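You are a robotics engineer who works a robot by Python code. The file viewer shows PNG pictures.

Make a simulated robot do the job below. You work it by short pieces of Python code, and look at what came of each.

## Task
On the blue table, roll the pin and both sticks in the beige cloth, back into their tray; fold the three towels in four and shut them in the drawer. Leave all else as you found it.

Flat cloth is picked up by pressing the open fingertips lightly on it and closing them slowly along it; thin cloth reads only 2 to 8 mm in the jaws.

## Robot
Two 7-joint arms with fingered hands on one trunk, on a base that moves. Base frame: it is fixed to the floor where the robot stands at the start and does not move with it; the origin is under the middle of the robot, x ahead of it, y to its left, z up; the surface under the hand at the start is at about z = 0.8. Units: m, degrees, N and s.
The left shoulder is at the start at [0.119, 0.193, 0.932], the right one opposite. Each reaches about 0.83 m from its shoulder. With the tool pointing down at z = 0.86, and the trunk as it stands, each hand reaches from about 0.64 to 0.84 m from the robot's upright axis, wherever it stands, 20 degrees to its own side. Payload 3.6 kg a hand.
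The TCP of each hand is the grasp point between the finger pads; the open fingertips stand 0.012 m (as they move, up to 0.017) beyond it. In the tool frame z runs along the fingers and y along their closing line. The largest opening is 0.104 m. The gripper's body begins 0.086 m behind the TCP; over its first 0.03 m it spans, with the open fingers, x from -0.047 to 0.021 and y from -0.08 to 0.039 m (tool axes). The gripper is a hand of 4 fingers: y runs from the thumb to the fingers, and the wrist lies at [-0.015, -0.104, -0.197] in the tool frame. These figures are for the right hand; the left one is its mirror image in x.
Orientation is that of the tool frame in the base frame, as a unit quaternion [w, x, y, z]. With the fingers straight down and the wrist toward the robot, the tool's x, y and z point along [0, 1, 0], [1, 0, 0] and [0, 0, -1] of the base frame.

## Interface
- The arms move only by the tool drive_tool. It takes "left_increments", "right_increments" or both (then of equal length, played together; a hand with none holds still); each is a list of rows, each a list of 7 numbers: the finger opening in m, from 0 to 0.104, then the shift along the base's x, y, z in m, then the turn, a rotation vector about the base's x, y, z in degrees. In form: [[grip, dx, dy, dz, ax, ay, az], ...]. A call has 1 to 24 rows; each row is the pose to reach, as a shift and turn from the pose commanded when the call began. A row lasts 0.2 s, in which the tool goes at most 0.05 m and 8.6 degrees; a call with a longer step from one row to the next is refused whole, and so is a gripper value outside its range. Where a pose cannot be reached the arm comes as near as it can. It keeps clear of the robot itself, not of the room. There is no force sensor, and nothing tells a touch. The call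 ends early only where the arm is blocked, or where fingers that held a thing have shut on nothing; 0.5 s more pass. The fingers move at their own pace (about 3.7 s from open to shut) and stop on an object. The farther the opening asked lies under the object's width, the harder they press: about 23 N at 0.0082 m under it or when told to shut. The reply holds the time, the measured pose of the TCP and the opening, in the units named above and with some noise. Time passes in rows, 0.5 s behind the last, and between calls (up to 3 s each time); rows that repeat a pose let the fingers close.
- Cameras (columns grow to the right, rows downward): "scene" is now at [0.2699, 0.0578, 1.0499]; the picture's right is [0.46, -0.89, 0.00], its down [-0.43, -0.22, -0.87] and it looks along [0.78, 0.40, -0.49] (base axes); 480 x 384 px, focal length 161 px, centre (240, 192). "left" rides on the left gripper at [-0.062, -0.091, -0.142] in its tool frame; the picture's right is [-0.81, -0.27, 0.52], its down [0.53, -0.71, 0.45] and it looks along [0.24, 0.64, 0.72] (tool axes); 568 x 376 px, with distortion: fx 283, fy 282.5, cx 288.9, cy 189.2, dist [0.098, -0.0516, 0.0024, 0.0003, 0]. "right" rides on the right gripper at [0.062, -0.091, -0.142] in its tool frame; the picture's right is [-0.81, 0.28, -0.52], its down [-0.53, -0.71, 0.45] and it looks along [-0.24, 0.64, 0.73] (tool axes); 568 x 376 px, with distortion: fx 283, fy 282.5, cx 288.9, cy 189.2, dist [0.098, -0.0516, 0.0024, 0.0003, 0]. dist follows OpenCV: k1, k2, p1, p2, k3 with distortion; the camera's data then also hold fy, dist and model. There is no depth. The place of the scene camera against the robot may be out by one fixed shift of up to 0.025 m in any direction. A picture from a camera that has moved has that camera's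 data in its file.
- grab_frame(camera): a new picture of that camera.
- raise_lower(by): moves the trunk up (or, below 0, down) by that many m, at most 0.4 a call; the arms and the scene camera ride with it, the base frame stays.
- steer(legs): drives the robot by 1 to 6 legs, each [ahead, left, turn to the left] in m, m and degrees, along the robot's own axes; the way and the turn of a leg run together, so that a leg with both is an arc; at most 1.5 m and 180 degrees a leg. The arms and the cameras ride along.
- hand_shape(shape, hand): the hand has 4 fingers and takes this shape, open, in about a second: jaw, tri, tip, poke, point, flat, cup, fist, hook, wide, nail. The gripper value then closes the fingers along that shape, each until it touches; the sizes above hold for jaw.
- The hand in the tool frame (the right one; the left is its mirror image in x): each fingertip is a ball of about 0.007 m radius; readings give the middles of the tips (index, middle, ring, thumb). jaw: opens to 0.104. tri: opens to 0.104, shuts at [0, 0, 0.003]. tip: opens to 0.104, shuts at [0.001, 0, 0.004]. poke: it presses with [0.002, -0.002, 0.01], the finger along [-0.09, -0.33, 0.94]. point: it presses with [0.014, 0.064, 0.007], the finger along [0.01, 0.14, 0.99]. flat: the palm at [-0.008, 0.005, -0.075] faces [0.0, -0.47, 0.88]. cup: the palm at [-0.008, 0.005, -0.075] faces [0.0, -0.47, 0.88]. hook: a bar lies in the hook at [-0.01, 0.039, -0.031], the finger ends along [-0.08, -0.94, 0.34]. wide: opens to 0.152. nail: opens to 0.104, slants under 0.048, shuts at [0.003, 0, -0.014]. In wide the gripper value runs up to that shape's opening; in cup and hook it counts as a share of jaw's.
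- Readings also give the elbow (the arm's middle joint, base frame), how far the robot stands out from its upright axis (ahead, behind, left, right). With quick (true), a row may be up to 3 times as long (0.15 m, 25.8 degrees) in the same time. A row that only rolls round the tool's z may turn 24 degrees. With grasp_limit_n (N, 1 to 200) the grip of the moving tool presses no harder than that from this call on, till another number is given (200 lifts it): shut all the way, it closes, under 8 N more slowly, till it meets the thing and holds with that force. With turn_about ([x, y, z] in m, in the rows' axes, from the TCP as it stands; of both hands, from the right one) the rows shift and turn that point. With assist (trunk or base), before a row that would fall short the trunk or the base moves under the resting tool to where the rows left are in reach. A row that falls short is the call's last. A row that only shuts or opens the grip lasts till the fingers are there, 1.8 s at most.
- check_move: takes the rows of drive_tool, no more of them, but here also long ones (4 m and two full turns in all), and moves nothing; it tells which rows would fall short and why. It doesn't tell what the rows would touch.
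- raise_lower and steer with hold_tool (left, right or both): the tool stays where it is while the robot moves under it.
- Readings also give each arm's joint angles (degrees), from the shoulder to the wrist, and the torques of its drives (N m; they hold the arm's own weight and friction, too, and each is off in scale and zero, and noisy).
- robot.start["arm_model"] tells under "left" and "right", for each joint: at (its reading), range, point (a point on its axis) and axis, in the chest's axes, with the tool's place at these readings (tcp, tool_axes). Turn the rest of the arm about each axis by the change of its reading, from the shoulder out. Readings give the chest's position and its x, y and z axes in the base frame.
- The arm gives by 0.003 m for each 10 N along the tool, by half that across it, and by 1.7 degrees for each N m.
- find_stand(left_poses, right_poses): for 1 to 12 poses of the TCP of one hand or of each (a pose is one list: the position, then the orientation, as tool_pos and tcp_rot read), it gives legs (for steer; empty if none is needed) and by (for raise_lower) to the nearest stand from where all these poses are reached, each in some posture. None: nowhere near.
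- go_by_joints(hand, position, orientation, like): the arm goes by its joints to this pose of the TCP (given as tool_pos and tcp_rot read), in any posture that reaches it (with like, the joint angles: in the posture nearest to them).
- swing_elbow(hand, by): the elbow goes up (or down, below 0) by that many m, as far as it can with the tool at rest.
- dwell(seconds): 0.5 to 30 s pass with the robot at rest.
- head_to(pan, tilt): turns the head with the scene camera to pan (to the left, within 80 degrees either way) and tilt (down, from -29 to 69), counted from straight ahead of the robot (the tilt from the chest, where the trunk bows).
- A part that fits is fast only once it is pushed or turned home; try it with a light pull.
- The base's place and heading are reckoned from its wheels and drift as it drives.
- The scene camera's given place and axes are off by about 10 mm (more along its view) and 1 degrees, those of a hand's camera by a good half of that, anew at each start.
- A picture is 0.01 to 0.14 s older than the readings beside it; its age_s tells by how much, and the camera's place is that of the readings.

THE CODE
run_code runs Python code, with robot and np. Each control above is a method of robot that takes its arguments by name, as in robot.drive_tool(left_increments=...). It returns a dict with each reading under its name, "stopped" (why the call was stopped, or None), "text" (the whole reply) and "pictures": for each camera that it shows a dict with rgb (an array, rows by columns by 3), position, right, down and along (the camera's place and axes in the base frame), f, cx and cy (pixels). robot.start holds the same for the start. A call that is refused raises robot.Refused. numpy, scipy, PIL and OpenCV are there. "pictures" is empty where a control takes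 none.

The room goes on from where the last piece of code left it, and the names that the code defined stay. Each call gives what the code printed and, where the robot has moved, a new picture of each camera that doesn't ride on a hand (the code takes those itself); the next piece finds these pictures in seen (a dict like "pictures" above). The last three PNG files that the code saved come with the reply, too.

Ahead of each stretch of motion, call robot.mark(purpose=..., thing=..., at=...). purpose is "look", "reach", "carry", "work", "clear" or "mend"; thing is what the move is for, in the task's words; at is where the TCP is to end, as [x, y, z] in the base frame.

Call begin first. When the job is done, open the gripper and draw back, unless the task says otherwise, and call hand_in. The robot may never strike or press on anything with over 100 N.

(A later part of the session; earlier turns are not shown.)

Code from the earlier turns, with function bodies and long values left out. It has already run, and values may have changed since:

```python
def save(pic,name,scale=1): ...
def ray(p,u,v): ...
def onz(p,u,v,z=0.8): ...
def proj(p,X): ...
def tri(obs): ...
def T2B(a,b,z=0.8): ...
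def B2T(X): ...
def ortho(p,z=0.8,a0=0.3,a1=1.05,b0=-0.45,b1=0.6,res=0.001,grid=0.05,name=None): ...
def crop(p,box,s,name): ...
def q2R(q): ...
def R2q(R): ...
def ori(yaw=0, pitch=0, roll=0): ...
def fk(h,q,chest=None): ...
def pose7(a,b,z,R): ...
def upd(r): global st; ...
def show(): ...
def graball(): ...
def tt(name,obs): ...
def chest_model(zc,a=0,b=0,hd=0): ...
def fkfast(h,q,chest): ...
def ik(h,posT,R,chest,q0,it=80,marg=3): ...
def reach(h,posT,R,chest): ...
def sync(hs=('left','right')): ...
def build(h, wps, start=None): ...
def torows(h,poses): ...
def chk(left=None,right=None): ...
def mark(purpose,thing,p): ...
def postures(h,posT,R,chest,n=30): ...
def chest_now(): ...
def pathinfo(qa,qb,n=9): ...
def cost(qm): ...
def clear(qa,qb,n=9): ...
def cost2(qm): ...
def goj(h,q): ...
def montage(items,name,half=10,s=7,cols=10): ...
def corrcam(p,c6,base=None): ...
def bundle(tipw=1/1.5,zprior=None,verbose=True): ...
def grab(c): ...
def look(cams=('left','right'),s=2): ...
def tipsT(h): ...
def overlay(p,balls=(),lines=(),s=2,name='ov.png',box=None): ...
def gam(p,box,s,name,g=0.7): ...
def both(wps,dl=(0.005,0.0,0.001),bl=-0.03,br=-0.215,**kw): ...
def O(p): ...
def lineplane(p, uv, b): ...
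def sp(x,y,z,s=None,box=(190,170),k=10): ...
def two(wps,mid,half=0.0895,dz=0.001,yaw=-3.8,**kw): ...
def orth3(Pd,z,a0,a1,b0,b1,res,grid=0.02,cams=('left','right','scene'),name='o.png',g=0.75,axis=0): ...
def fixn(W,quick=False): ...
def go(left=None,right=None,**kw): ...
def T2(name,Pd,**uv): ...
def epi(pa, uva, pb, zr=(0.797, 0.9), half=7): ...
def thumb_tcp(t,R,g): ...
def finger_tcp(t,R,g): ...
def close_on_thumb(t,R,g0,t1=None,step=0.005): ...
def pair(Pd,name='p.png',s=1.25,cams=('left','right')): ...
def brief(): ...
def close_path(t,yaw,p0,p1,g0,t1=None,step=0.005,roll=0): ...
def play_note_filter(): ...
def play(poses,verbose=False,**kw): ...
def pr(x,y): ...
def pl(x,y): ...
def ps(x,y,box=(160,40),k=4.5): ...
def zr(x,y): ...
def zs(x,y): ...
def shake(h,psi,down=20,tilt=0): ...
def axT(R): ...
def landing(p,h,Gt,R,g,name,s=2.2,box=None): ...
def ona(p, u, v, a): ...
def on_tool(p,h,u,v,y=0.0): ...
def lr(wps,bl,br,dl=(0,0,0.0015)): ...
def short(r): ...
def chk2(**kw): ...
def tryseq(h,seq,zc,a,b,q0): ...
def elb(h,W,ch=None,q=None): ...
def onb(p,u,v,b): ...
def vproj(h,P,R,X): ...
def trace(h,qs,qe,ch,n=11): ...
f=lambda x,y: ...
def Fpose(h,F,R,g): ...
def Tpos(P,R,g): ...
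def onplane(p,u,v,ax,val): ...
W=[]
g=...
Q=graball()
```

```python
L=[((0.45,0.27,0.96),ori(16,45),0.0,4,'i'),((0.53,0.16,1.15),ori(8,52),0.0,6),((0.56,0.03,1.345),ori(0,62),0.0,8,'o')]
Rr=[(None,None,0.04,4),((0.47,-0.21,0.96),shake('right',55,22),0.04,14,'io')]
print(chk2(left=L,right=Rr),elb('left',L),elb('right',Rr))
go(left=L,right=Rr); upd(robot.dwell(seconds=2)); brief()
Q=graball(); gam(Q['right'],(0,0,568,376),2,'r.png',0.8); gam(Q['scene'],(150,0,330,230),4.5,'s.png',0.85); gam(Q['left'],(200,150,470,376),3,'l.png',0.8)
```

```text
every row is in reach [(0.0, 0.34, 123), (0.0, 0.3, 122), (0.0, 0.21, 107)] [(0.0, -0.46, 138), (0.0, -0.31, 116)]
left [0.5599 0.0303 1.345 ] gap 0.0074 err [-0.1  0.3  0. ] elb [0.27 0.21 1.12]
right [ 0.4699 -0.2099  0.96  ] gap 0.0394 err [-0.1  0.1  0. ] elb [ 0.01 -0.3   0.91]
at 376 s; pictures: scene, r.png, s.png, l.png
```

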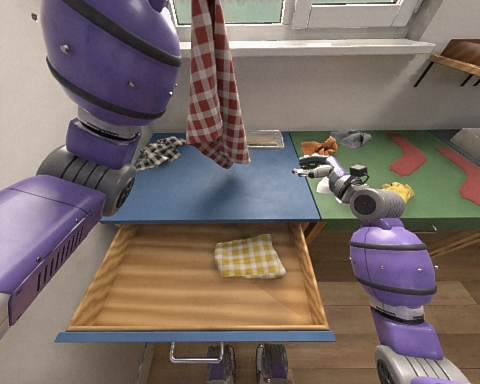

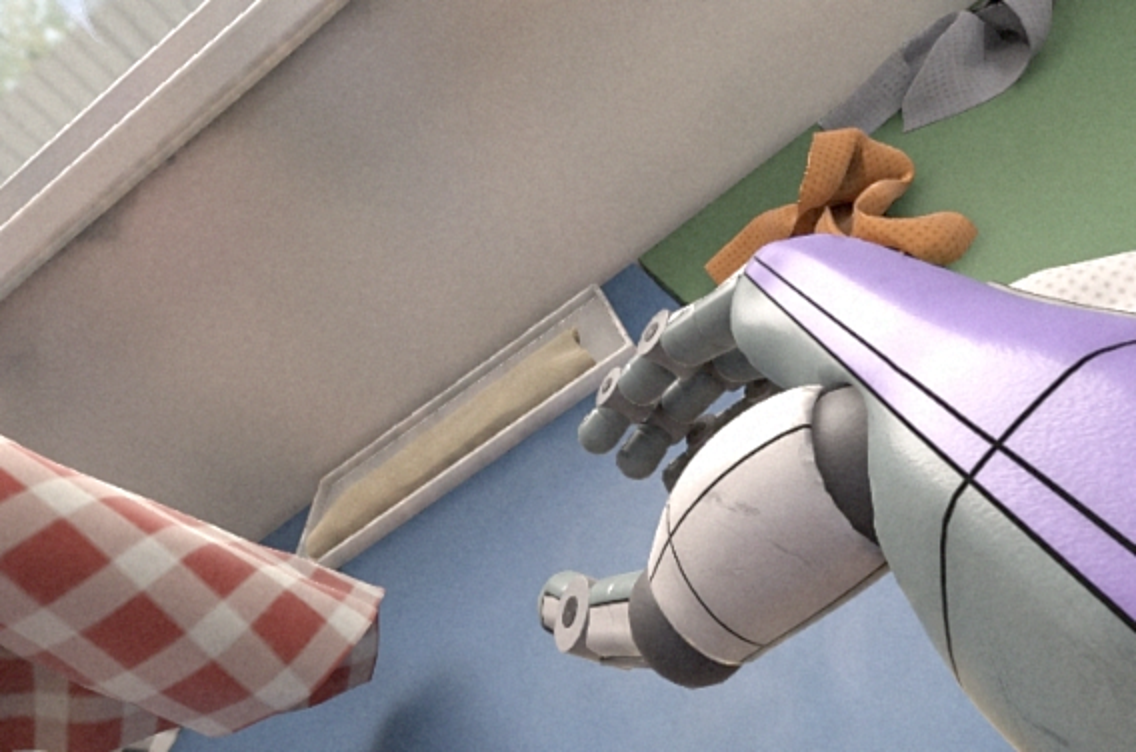

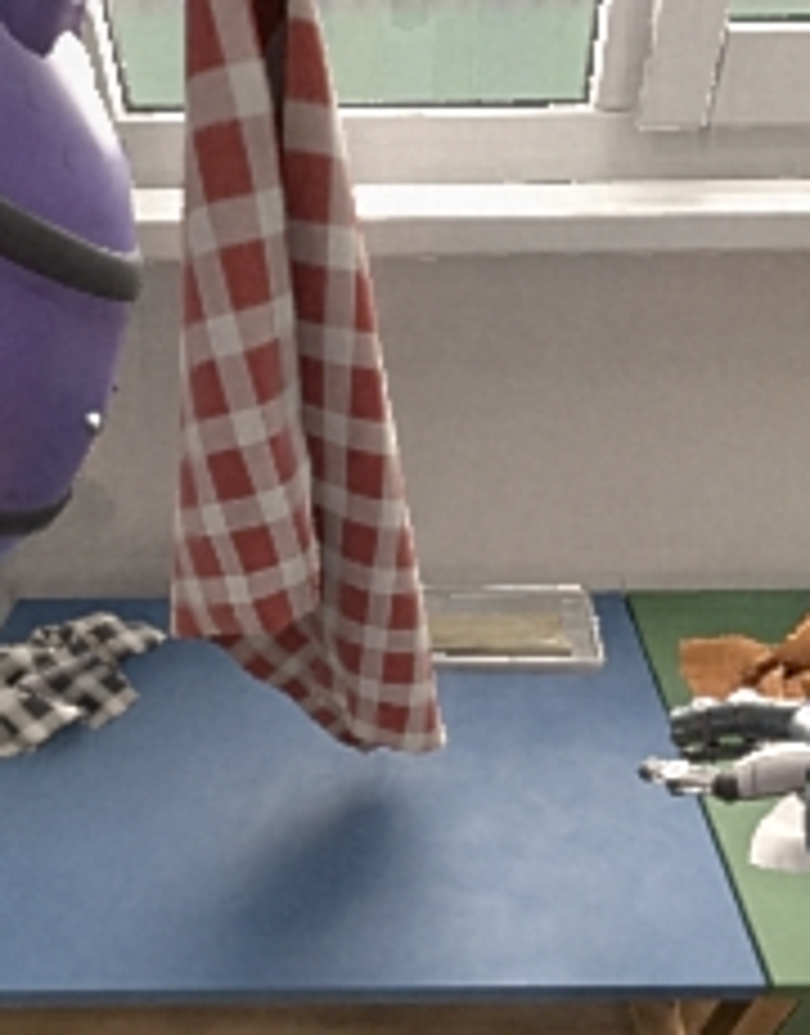

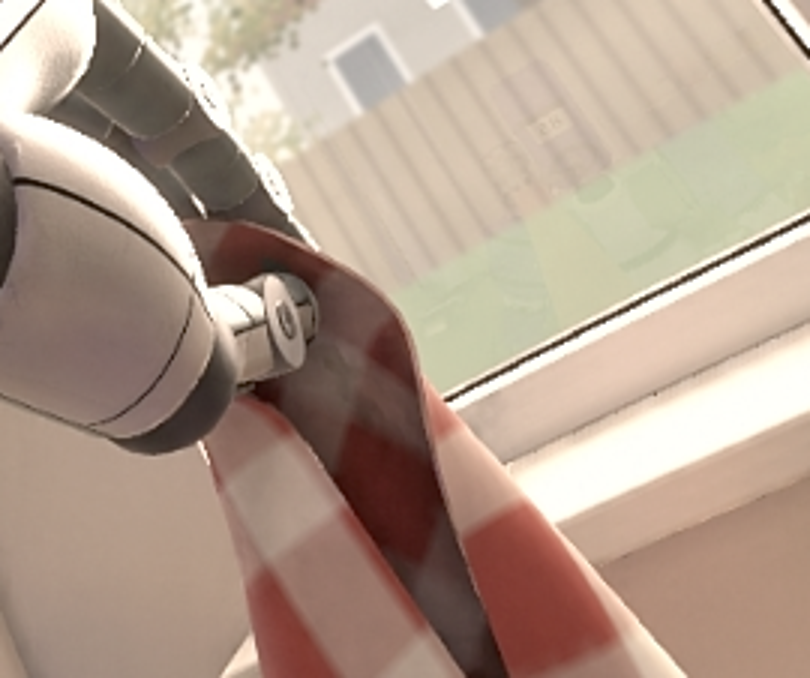

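```python
Q=graball(); gam(Q['right'],(0,210,220,376),5,'r.png',0.7); gam(Q['scene'],(180,90,260,175),12,'s.png',0.7)
```

```text
at 379 s; pictures: r.png, s.png
```

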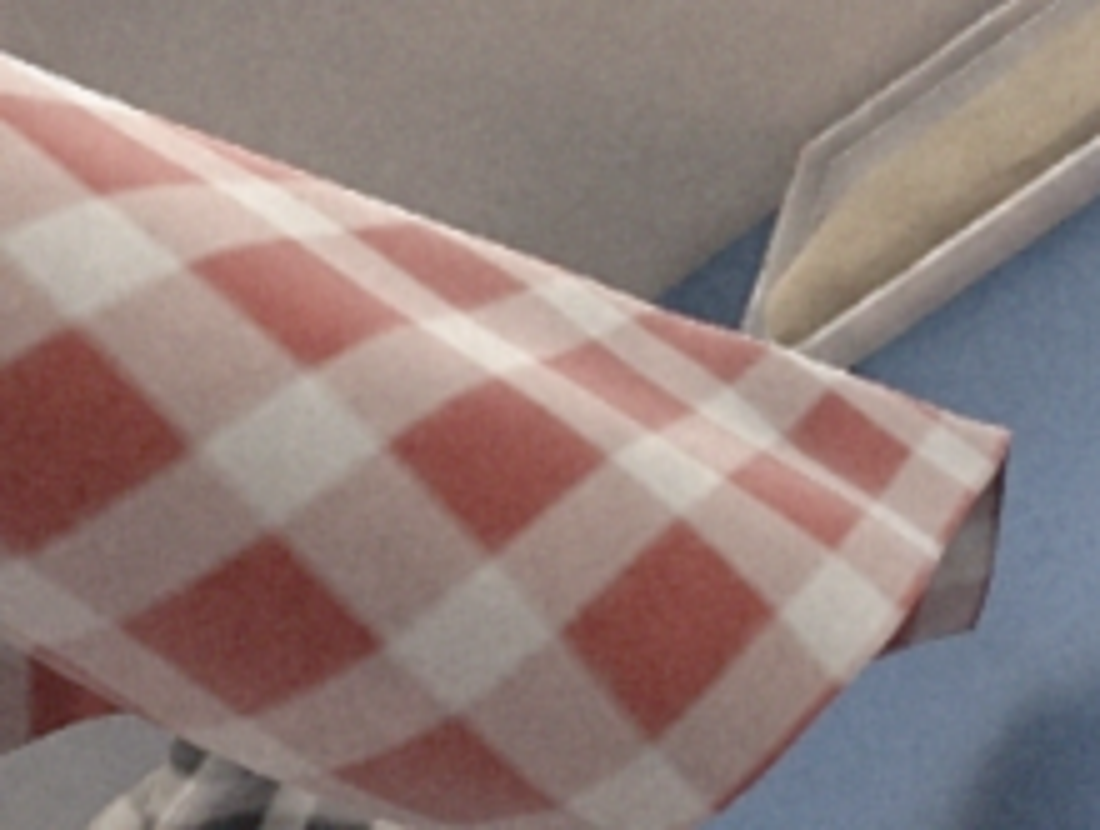

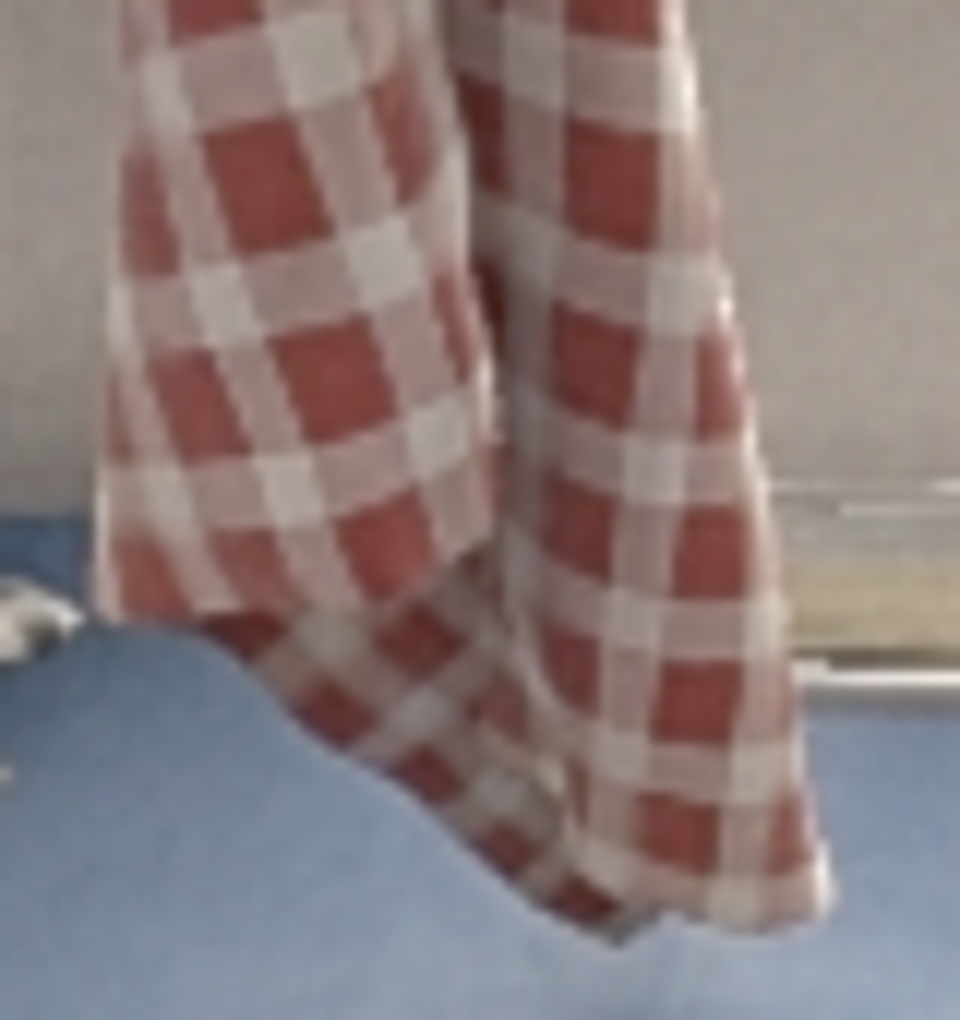

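```python
S=Q['scene'];Rc=Q['right']; f=lambda x,y:(180+x/12,90+y/12); g=lambda x,y:(x/5,210+y/5)
tt('D',[(S,*f(622,942)),(Rc,*g(975,630))])
for sp in [(745,900),(625,870)]:
  for rp in [(845,620),(640,790),(915,530)]:
    tt(str(sp)+str(rp),[(S,*f(*sp)),(Rc,*g(*rp))])
for sp in [(750,785),(622,760),(755,640),(635,622)]:
  for rp in [(470,640),(670,475),(300,445)]:
    tt(str(sp)+str(rp),[(S,*f(*sp)),(Rc,*g(*rp))])
```

```text
D [0.6184 0.0083 0.8233] [0.0017 0.0017]
(745, 900)(845, 620) [ 0.5558 -0.0357  0.899 ] [0.0015 0.0015]
(745, 900)(640, 790) [ 0.5122 -0.0351  0.9338] [0.0001 0.0001]
(745, 900)(915, 530) [ 0.5812 -0.0363  0.8822] [0.0051 0.0051]
(625, 870)(845, 620) [0.5995 0.0043 0.8698] [0.0035 0.0035]
(625, 870)(640, 790) [0.5436 0.0007 0.9138] [0.0048 0.0048]
(625, 870)(915, 530) [0.6333 0.0062 0.8473] [0.0005 0.0005]
(750, 785)(470, 640) [ 0.5208 -0.0369  0.9686] [0.0009 0.0009]
(750, 785)(670, 475) [ 0.5609 -0.0382  0.9432] [0.0047 0.0047]
(750, 785)(300, 445) [ 0.5177 -0.042   0.993 ] [0.0193 0.0193]
(622, 760)(470, 640) [ 0.5535 -0.      0.9516] [0.001 0.001]
(622, 760)(670, 475) [0.605  0.0024 0.9192] [0.0034 0.0034]
(622, 760)(300, 445) [ 0.549  -0.007   0.9806] [0.0206 0.0206]
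(755, 640)(470, 640) [ 0.531  -0.0381  0.9847] [0.0182 0.0182]
(755, 640)(670, 475) [ 0.5736 -0.0388  0.9597] [0.016 0.016]
(755, 640)(300, 445) [ 0.5359 -0.0389  1.0043] [0.001 0.001]
(635, 622)(470, 640) [ 0.5603 -0.0047  0.9699] [0.0203 0.0203]
(635, 622)(670, 475) [ 0.6136 -0.0019  0.9388] [0.018 0.018]
(635, 622)(300, 445) [ 0.5657 -0.0061  0.9927] [0.002 0.002]
at 379 s; pictures: none, as the robot has not moved
```

```python
mark('reach','red towel',(0.60,-0.06,0.925))
RD=shake('right',68,10)
L=[((0.56,0.03,1.425),ori(0,68),0.0,8,'io')]
Rr=[((0.585,-0.085,0.925),RD,0.04,8,'io')]
print(chk2(left=L,right=Rr),elb('left',L),elb('right',Rr))
go(left=L,right=Rr); upd(robot.dwell(seconds=2)); brief()
Q=graball(); gam(Q['right'],(0,100,400,376),3,'r.png',0.7); gam(Q['scene'],(180,80,300,180),10,'s.png',0.7)
```

```text
every row is in reach [(0.0, 0.2, 101)] [(0.0, -0.29, 73)]
left [0.5602 0.0303 1.4246] gap 0.0074 err [ 0.2  0.3 -0.4] elb [0.28 0.21 1.17]
right [ 0.5854 -0.0854  0.9246] gap 0.0394 err [ 0.4 -0.4 -0.4] elb [ 0.13 -0.29  0.95]
at 383 s; pictures: scene, r.png, s.png
```

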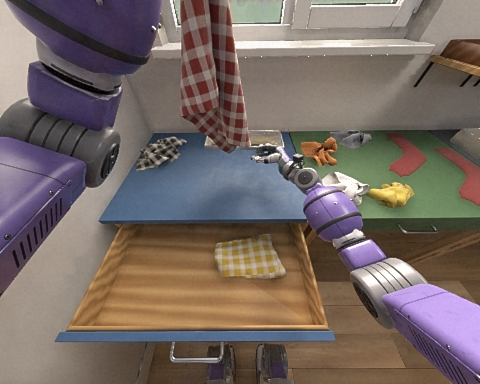

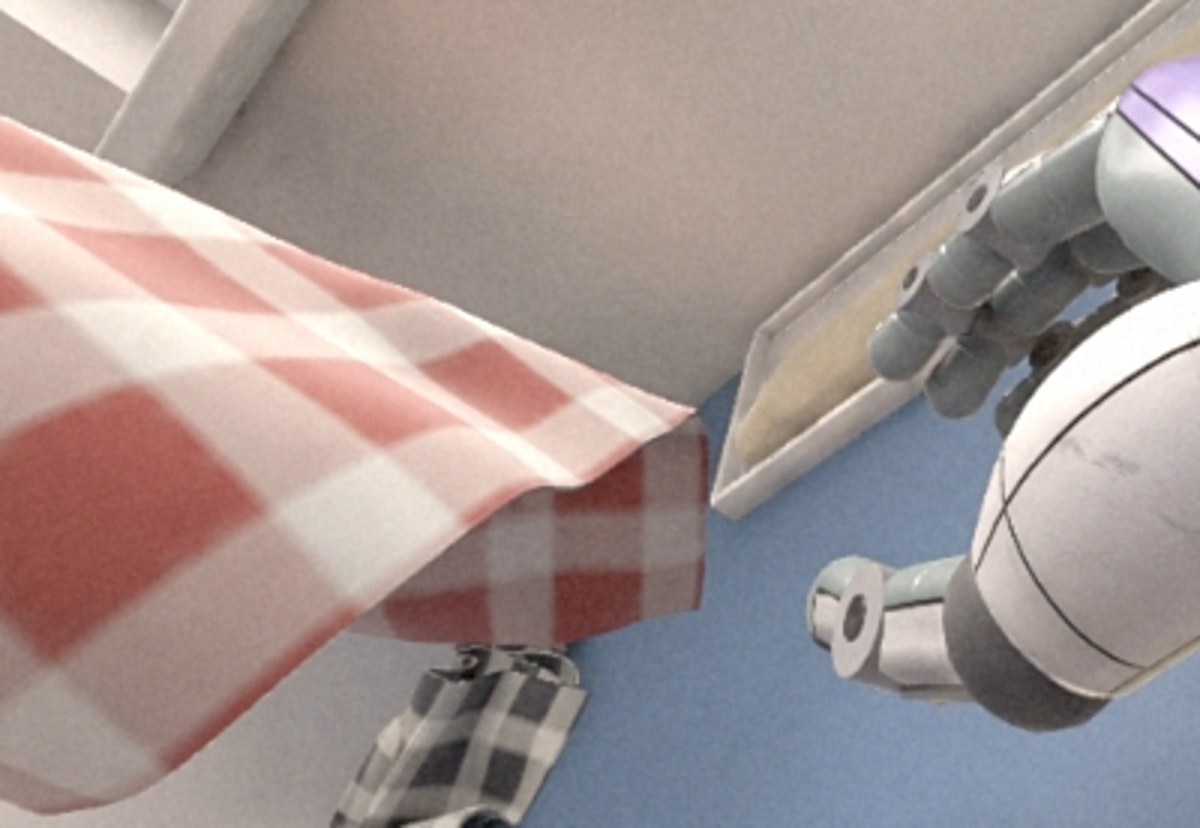

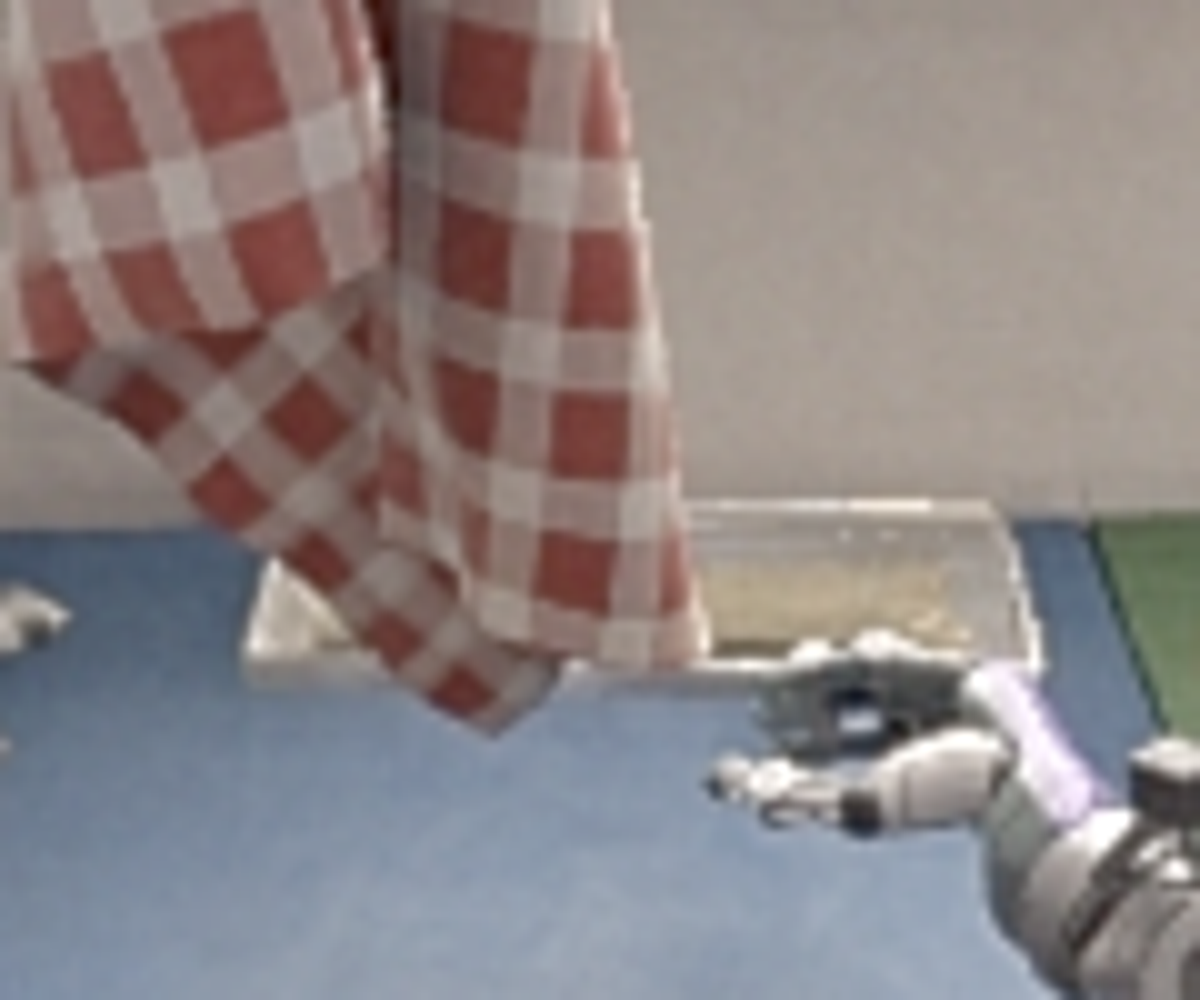

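```python
S=Q['scene'];Rc=Q['right']; f=lambda x,y:(180+x/10,80+y/10); g=lambda x,y:(x/3,100+y/3)
D=tt('D',[(S,*f(496,738)),(Rc,*g(699,609))])
tt('red sq',[(S,*f(462,688)),(Rc,*g(597,605))])
tt('cross',[(S,*f(392,575)),(Rc,*g(522,545))])
tt('red2',[(S,*f(392,635)),(Rc,*g(440,612))])
tt('fold',[(S,*f(705,660)),(Rc,*g(580,487))])
tt('foldback',[(S,*f(600,640)),(Rc,*g(697,412))])
Q2=graball(); gam(Q2['right'],(0,100,400,376),3,'r.png',0.7)
```

```text
D [0.6185 0.0129 0.9027] [0.001 0.001]
red sq [0.6143 0.0243 0.928 ] [0.0023 0.0023]
cross [0.646  0.0519 0.9497] [0.0093 0.0093]
red2 [0.609  0.0478 0.9571] [0.0009 0.0009]
fold [ 0.5601 -0.0651  0.9766] [0.0005 0.0005]
foldback [ 0.6326 -0.0298  0.94  ] [0.0012 0.0012]
at 383 s; pictures: r.png
```

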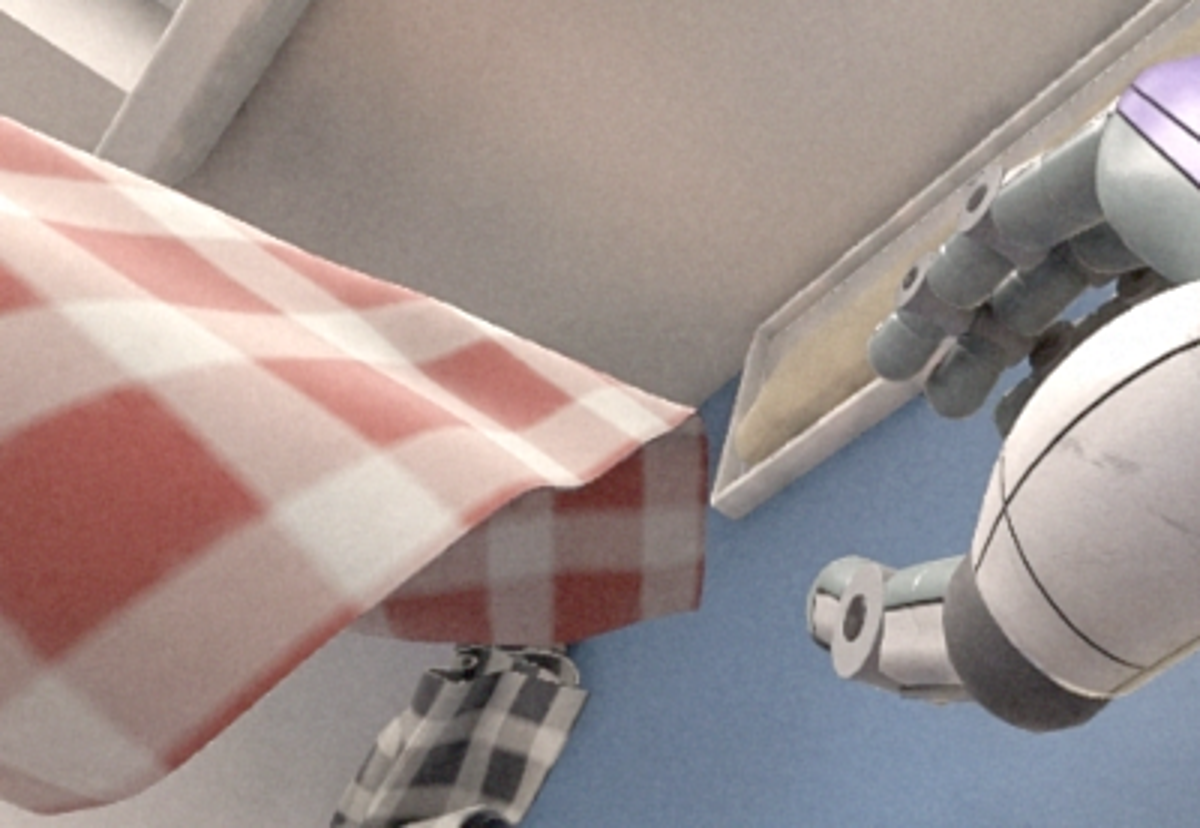

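```python
RD=shake('right',84,10)
Rr=[((0.624,-0.045,0.922),RD,0.042,4,'i'),((0.62,0.012,0.928),RD,0.036,4,'o')]
print(chk2(right=Rr),elb('right',Rr))
go(right=Rr); brief()
Q2=graball(); gam(Q2['right'],(130,130,400,376),4,'r.png',0.7); gam(Q2['scene'],(200,120,270,170),14,'s.png',0.7)
```

```text
every row is in reach [(0.0, -0.25, 33), (0.0, -0.22, 36)]
left [0.5602 0.0303 1.4246] gap 0.0074 err [ 0.2  0.3 -0.4] elb [0.28 0.21 1.17]
right [0.6204 0.012  0.9281] gap 0.0336 err [0.4 0.  0.1] elb [ 0.22 -0.22  1.02]
at 386 s; pictures: scene, r.png, s.png
```

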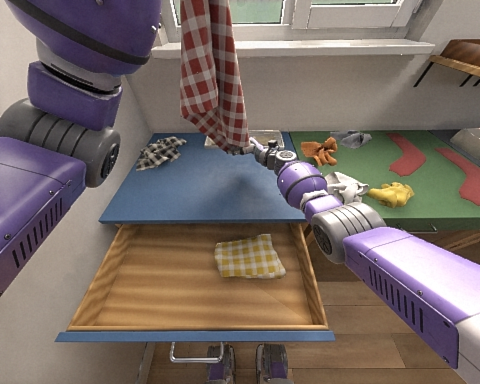

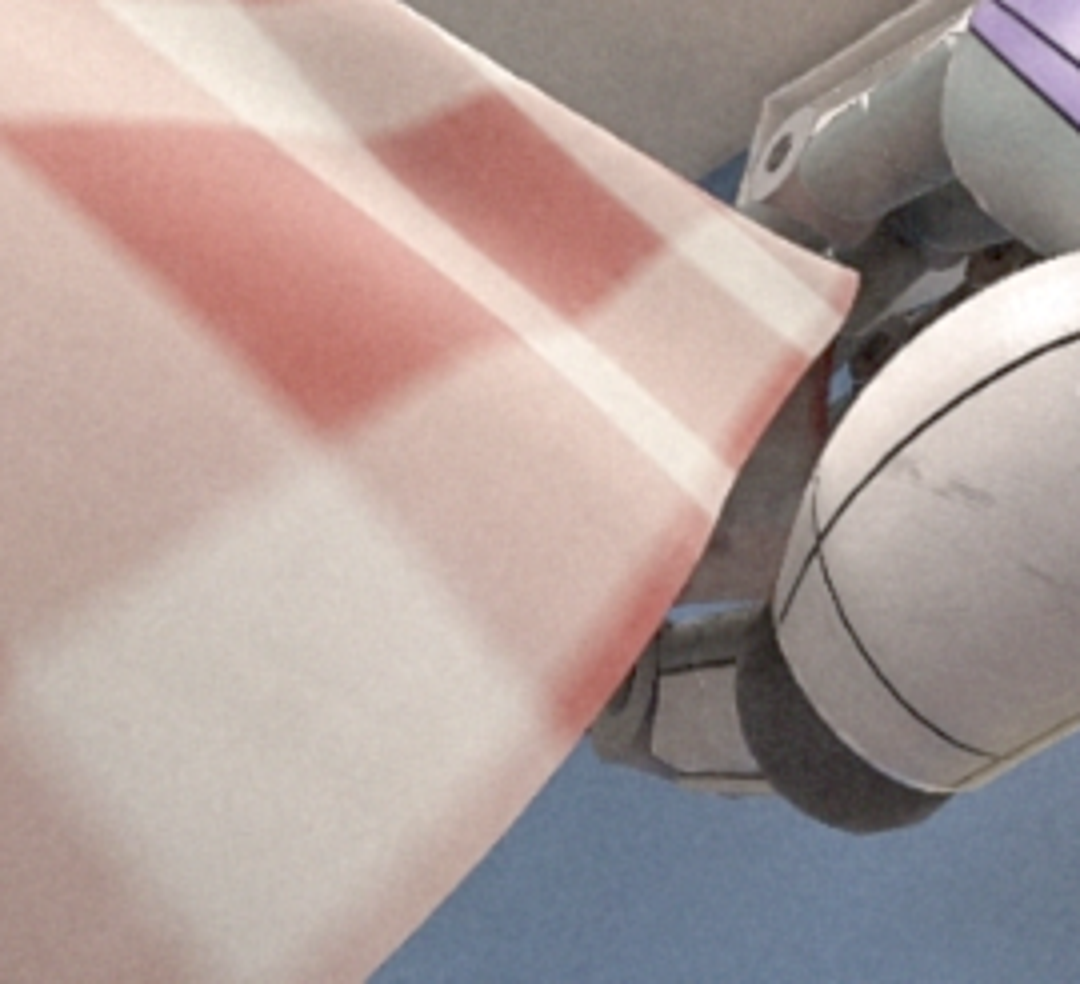

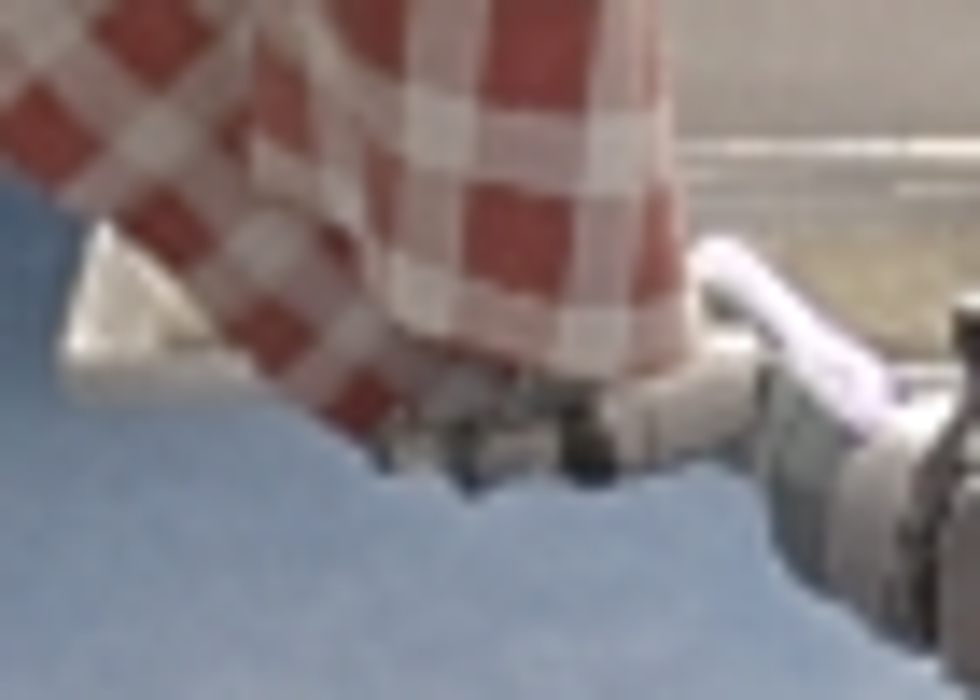

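```python
go(right=[(None,None,0.0,1),(None,None,0.0,2)],grasp_limit_n=14); brief()
mark('work','red towel',(0.52,-0.30,1.12))
L=[((0.55,0.075,1.36),ori(0,60),0.0,5,'i'),((0.52,0.18,1.13),ori(0,45),0.0,8,'o')]
Rr=[((0.575,-0.19,1.0),ori(5,25,45),0.0,5,'i'),((0.52,-0.30,1.13),ori(15,40,10),0.0,8,'o')]
print(axT(RD),axT(ori(5,25,45)))
print(chk2(left=L,right=Rr),elb('left',L),elb('right',Rr))
go(left=L,right=Rr); brief()
Q=graball(); pair(Q); gam(Q['scene'],(80,20,400,276),3.5,'s.png',0.85)
```

```text
left [0.5602 0.0303 1.4246] gap 0.0074 err [ 0.2  0.3 -0.4] elb [0.28 0.21 1.17]
right [0.62   0.012  0.9279] gap 0.0 err [-0.   0.  -0.1] elb [ 0.22 -0.22  1.02]
[[ 0.0182  0.1727  0.9848]
 [ 0.9945 -0.1045  0.    ]
 [ 0.1029  0.9794 -0.1736]] [[-0.0616  0.7044  0.7071]
 [ 0.9289 -0.2187  0.2988]
 [ 0.3652  0.6753 -0.6409]]
every row is in reach [(0.0, 0.25, 110), (0.0, 0.35, 123)] [(0.0, -0.41, 92), (0.0, -0.5, 112)]
left [0.5203 0.1794 1.1295] gap 0.0074 err [ 0.3 -0.6 -0.5] elb [0.13 0.35 1.03]
right [ 0.5201 -0.3     1.13  ] gap 0.0 err [ 0.1 -0.   0. ] elb [ 0.09 -0.5   1.1 ]
at 392 s; pictures: scene, p.png, s.png
```

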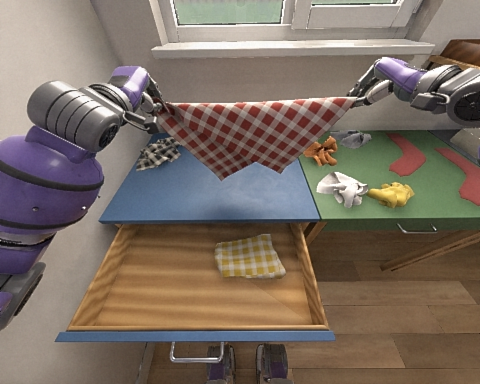

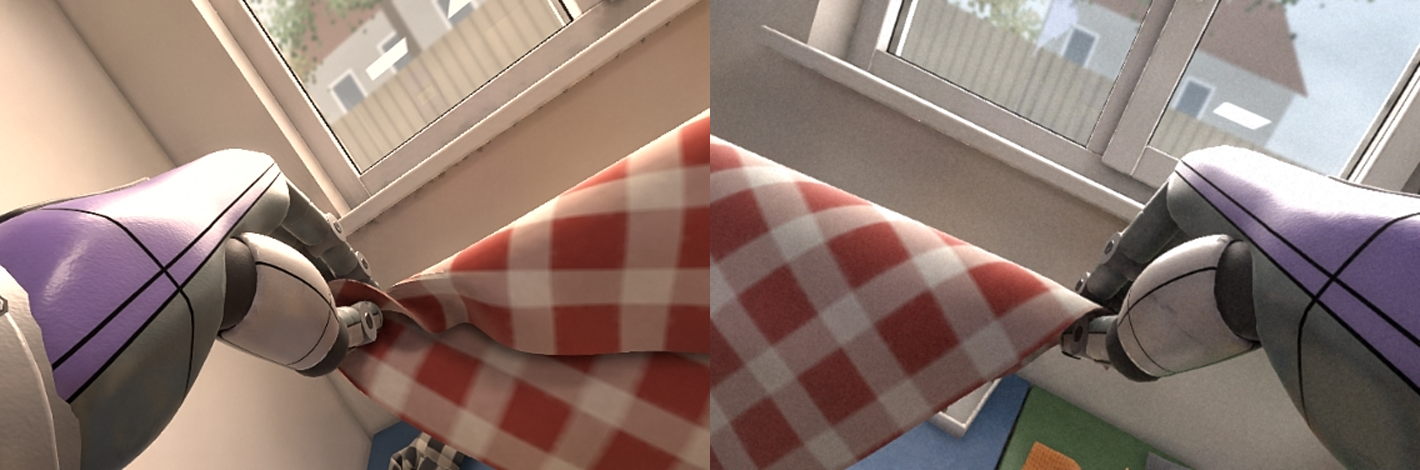

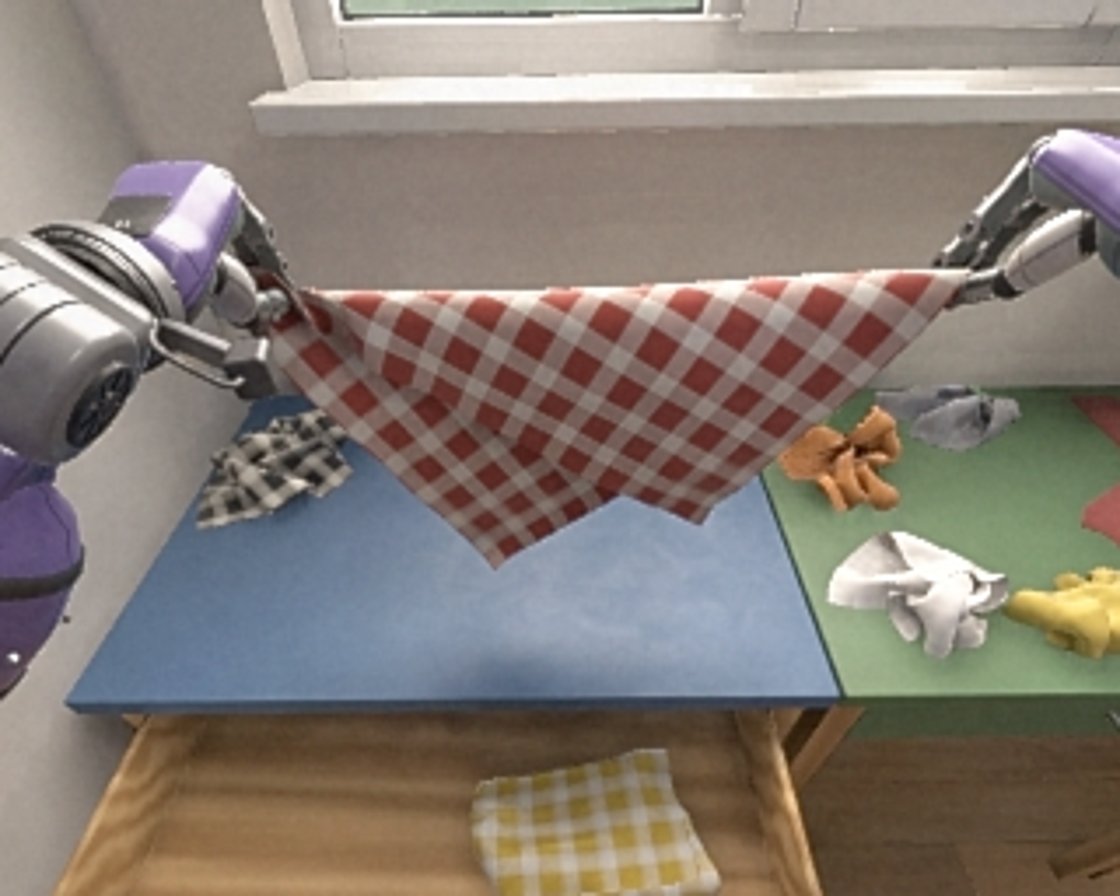

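```python
S=Q['scene']; f=lambda x,y:(80+x/3.5,20+y/3.5)
for a in (0.49,0.52): print(np.round(ona(S,*f(705,522),a),3),np.round(ona(S,*f(497,568),a),3))
mark('work','red towel',(0.56,-0.285,0.86))
L=[((0.47,0.17,1.10),ori(0,42),0.0,6,'i'),((0.465,0.165,1.06),ori(0,40),0.0,3,''),((0.52,0.18,0.96),ori(0,35),0.0,5,''),((0.57,0.19,0.885),ori(0,30),0.0,5,'o')]
Rr=[((0.335,-0.29,1.07),ori(35,35,10),0.0,6,'i'),((0.325,-0.285,0.985),ori(35,32,10),0.0,3,''),((0.46,-0.29,0.94),ori(25,30,10),0.0,5,''),((0.555,-0.288,0.865),ori(15,28,10),0.0,5,'o')]
print([round(np.linalg.norm(np.array(l[0])-np.array(r[0])),3) for l,r in zip(L,Rr)])
print(chk2(left=L,right=Rr),elb('left',L),elb('right',Rr))
```

```text
[ 0.49  -0.166  0.932] [0.49  0.039 0.875]
[ 0.52  -0.177  0.905] [0.52  0.044 0.843]
[np.float64(0.48), np.float64(0.477), np.float64(0.474), np.float64(0.479)]
every row is in reach [(0.0, 0.36, 133), (0.0, 0.36, 132), (0.0, 0.34, 112), (0.0, 0.31, 90)] [(0.0, -0.53, 132), (0.0, -0.54, 129), (0.0, -0.52, 107), (0.0, -0.46, 82)]
at 393 s; pictures: scene
```

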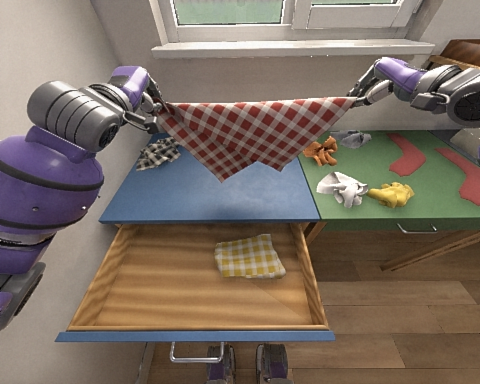

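```python
L=[((0.47,0.175,1.10),ori(0,42),0.0,6,'i'),((0.465,0.175,1.055),ori(0,40),0.0,3,''),((0.51,0.195,0.96),ori(0,35),0.0,5,''),((0.545,0.205,0.885),ori(3,30),0.0,5,'o')]
Rr=[((0.33,-0.283,1.06),ori(35,35,10),0.0,6,'i'),((0.32,-0.275,0.965),ori(35,32,10),0.0,3,''),((0.44,-0.272,0.925),ori(25,30,10),0.0,5,''),((0.53,-0.27,0.865),ori(15,28,10),0.0,5,'o')]
print([round(np.linalg.norm(np.array(l[0])-np.array(r[0])),3) for l,r in zip(L,Rr)])
go(left=L,right=Rr); brief()
Q=graball(); pair(Q); gam(Q['scene'],(130,130,350,270),5,'s.png',0.85)
```

```text
[np.float64(0.481), np.float64(0.481), np.float64(0.474), np.float64(0.476)]
left [0.5449 0.2045 0.8847] gap 0.0074 err [-0.1 -0.5 -0.3] elb [0.09 0.32 0.97]
right [ 0.53   -0.2696  0.8652] gap 0.0 err [0.  0.4 0.2] elb [ 0.17 -0.47  1.17]
at 400 s; pictures: scene, p.png, s.png
```

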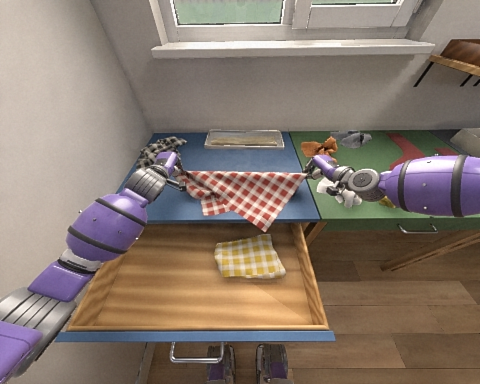

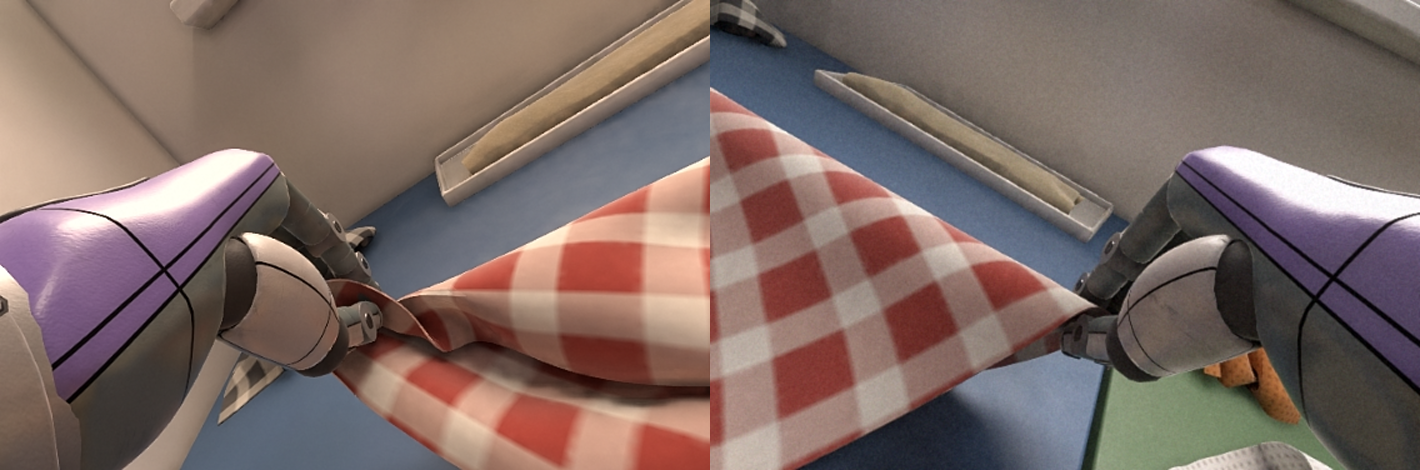

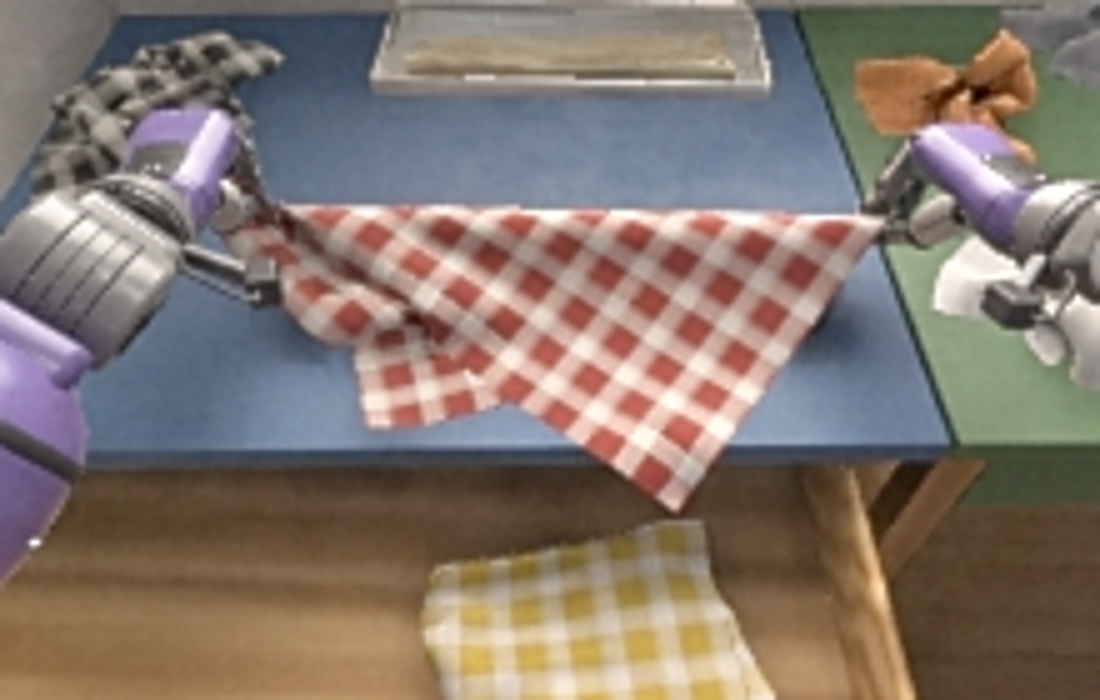

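```python
S=Q['scene']; f=lambda x,y:(130+x/5,130+y/5)
for z in (0.80,0.785,0.77): print(np.round(B2T(onz(S,*f(679,515),z)),3))
mark('reach','red towel',(0.30,-0.11,0.81))
L=[((0.55,0.20,0.86),ori(3,32),0.0,4,'io')]
Rr=[((0.538,-0.262,0.832),ori(15,30,10),0.0,4,'io'),(None,None,0.026,4),((0.50,-0.275,0.872),ori(10,35,5),0.03,3,'i'),((0.36,-0.19,0.875),ori(-8,42),0.036,5),((0.295,-0.115,0.825),ori(-18,50),0.036,5,'o')]
L=L+[(None,None,0.0,17)]
print(chk2(left=L,right=Rr),elb('right',Rr))
```

```text
[ 0.325 -0.109  0.8  ]
[ 0.332 -0.111  0.785]
[ 0.339 -0.114  0.77 ]
every row is in reach [(0.0, -0.46, 83), (0.0, -0.46, 83), (0.0, -0.48, 101), (0.0, -0.43, 126), (0.0, -0.34, 108)]
at 400 s; pictures: scene
```

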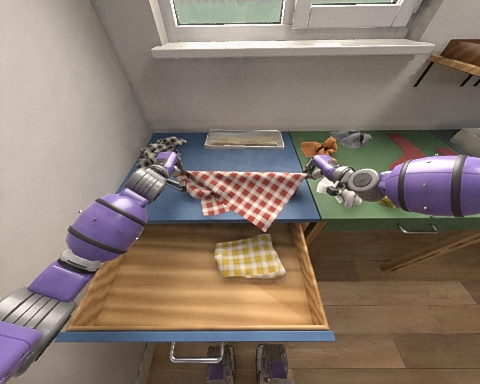

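```python
L=[((0.562,0.20,0.862),ori(3,32),0.0,4,'io'),(None,None,0.0,17)]
Rr=[((0.553,-0.264,0.832),ori(15,30,10),0.0,4,'io'),(None,None,0.026,4),((0.52,-0.28,0.875),ori(10,35,5),0.03,3,'i'),((0.36,-0.19,0.875),ori(-8,42),0.036,5),((0.29,-0.112,0.815),ori(-18,50),0.036,5,'o')]
go(left=L,right=Rr); brief()
Q=graball(); gam(Q['right'],(0,50,450,376),2.6,'r.png',0.8); gam(Q['scene'],(180,150,330,260),7,'s.png',0.85)
```

```text
left [0.5619 0.1996 0.8623] gap 0.0074 err [-0.1 -0.4  0.3] elb [0.09 0.3  0.96]
right [ 0.2898 -0.1116  0.8148] gap 0.0346 err [-0.2  0.4 -0.2] elb [ 0.08 -0.34  0.94]
at 405 s; pictures: scene, r.png, s.png
```

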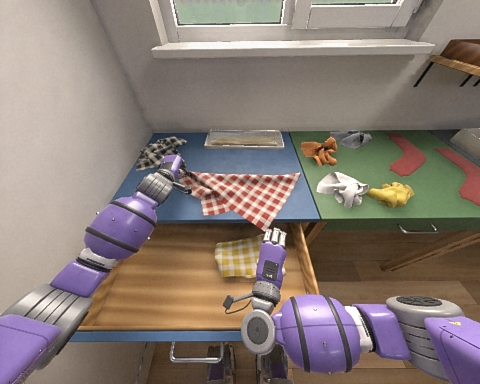

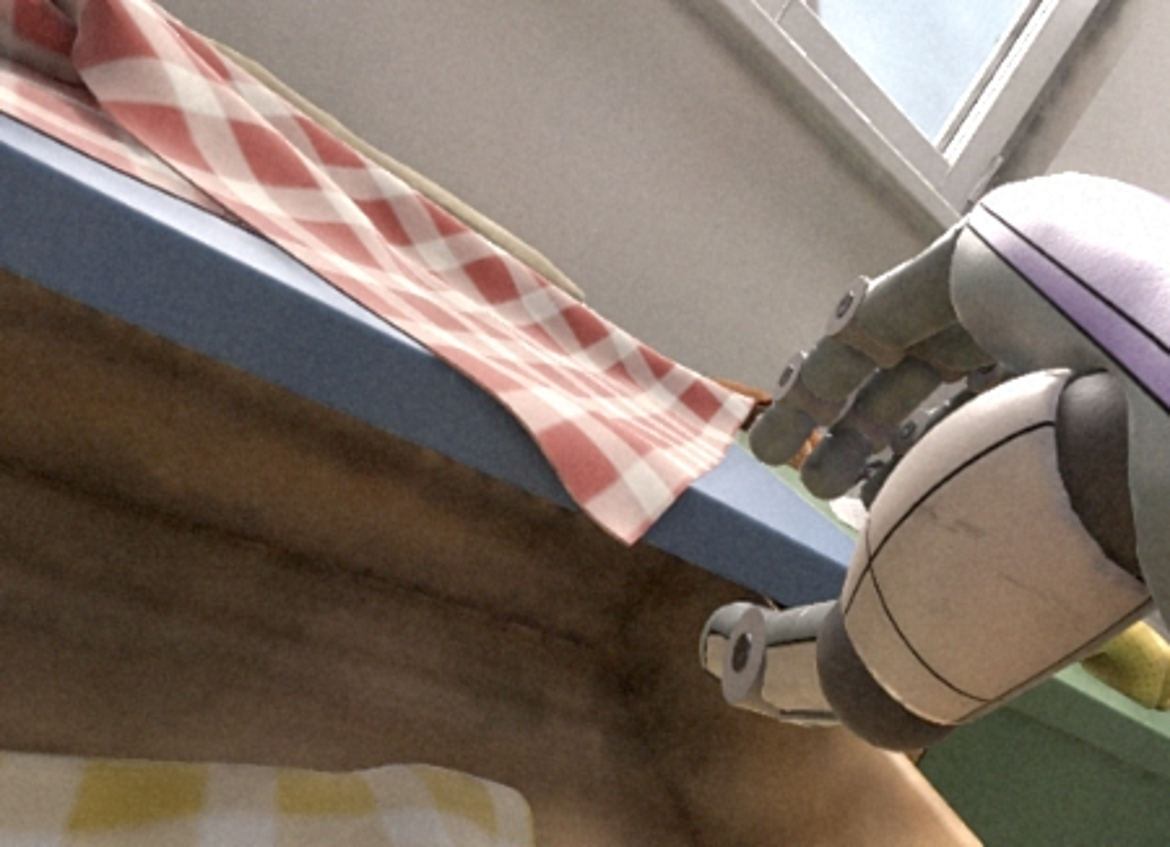

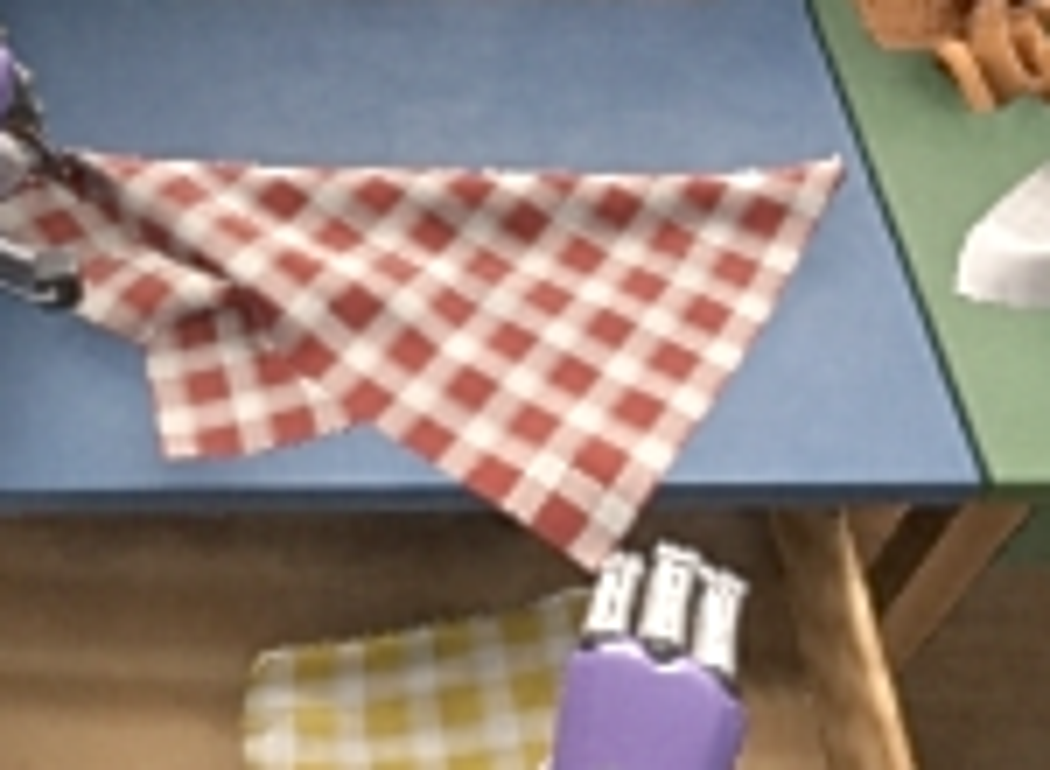

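```python
S=Q['scene'];Rc=Q['right']; f=lambda x,y:(180+x/7,150+y/7); g=lambda x,y:(x/2.6,50+y/2.6)
tt('B',[(S,*f(600,574)),(Rc,*g(630,546))])
tt('red sq',[(S,*f(558,522)),(Rc,*g(578,460))])
tt('white',[(S,*f(610,517)),(Rc,*g(650,487))])
tt('white2',[(S,*f(542,468)),(Rc,*g(565,405))])
```

```text
B [ 0.3364 -0.1106  0.7849] [0.0008 0.0008]
red sq [ 0.3588 -0.0923  0.7954] [0.0003 0.0003]
white [ 0.3599 -0.1181  0.7972] [0.0005 0.0005]
white2 [ 0.3837 -0.0876  0.8042] [0.0022 0.0022]
at 405 s; pictures: none, as the robot has not moved
```

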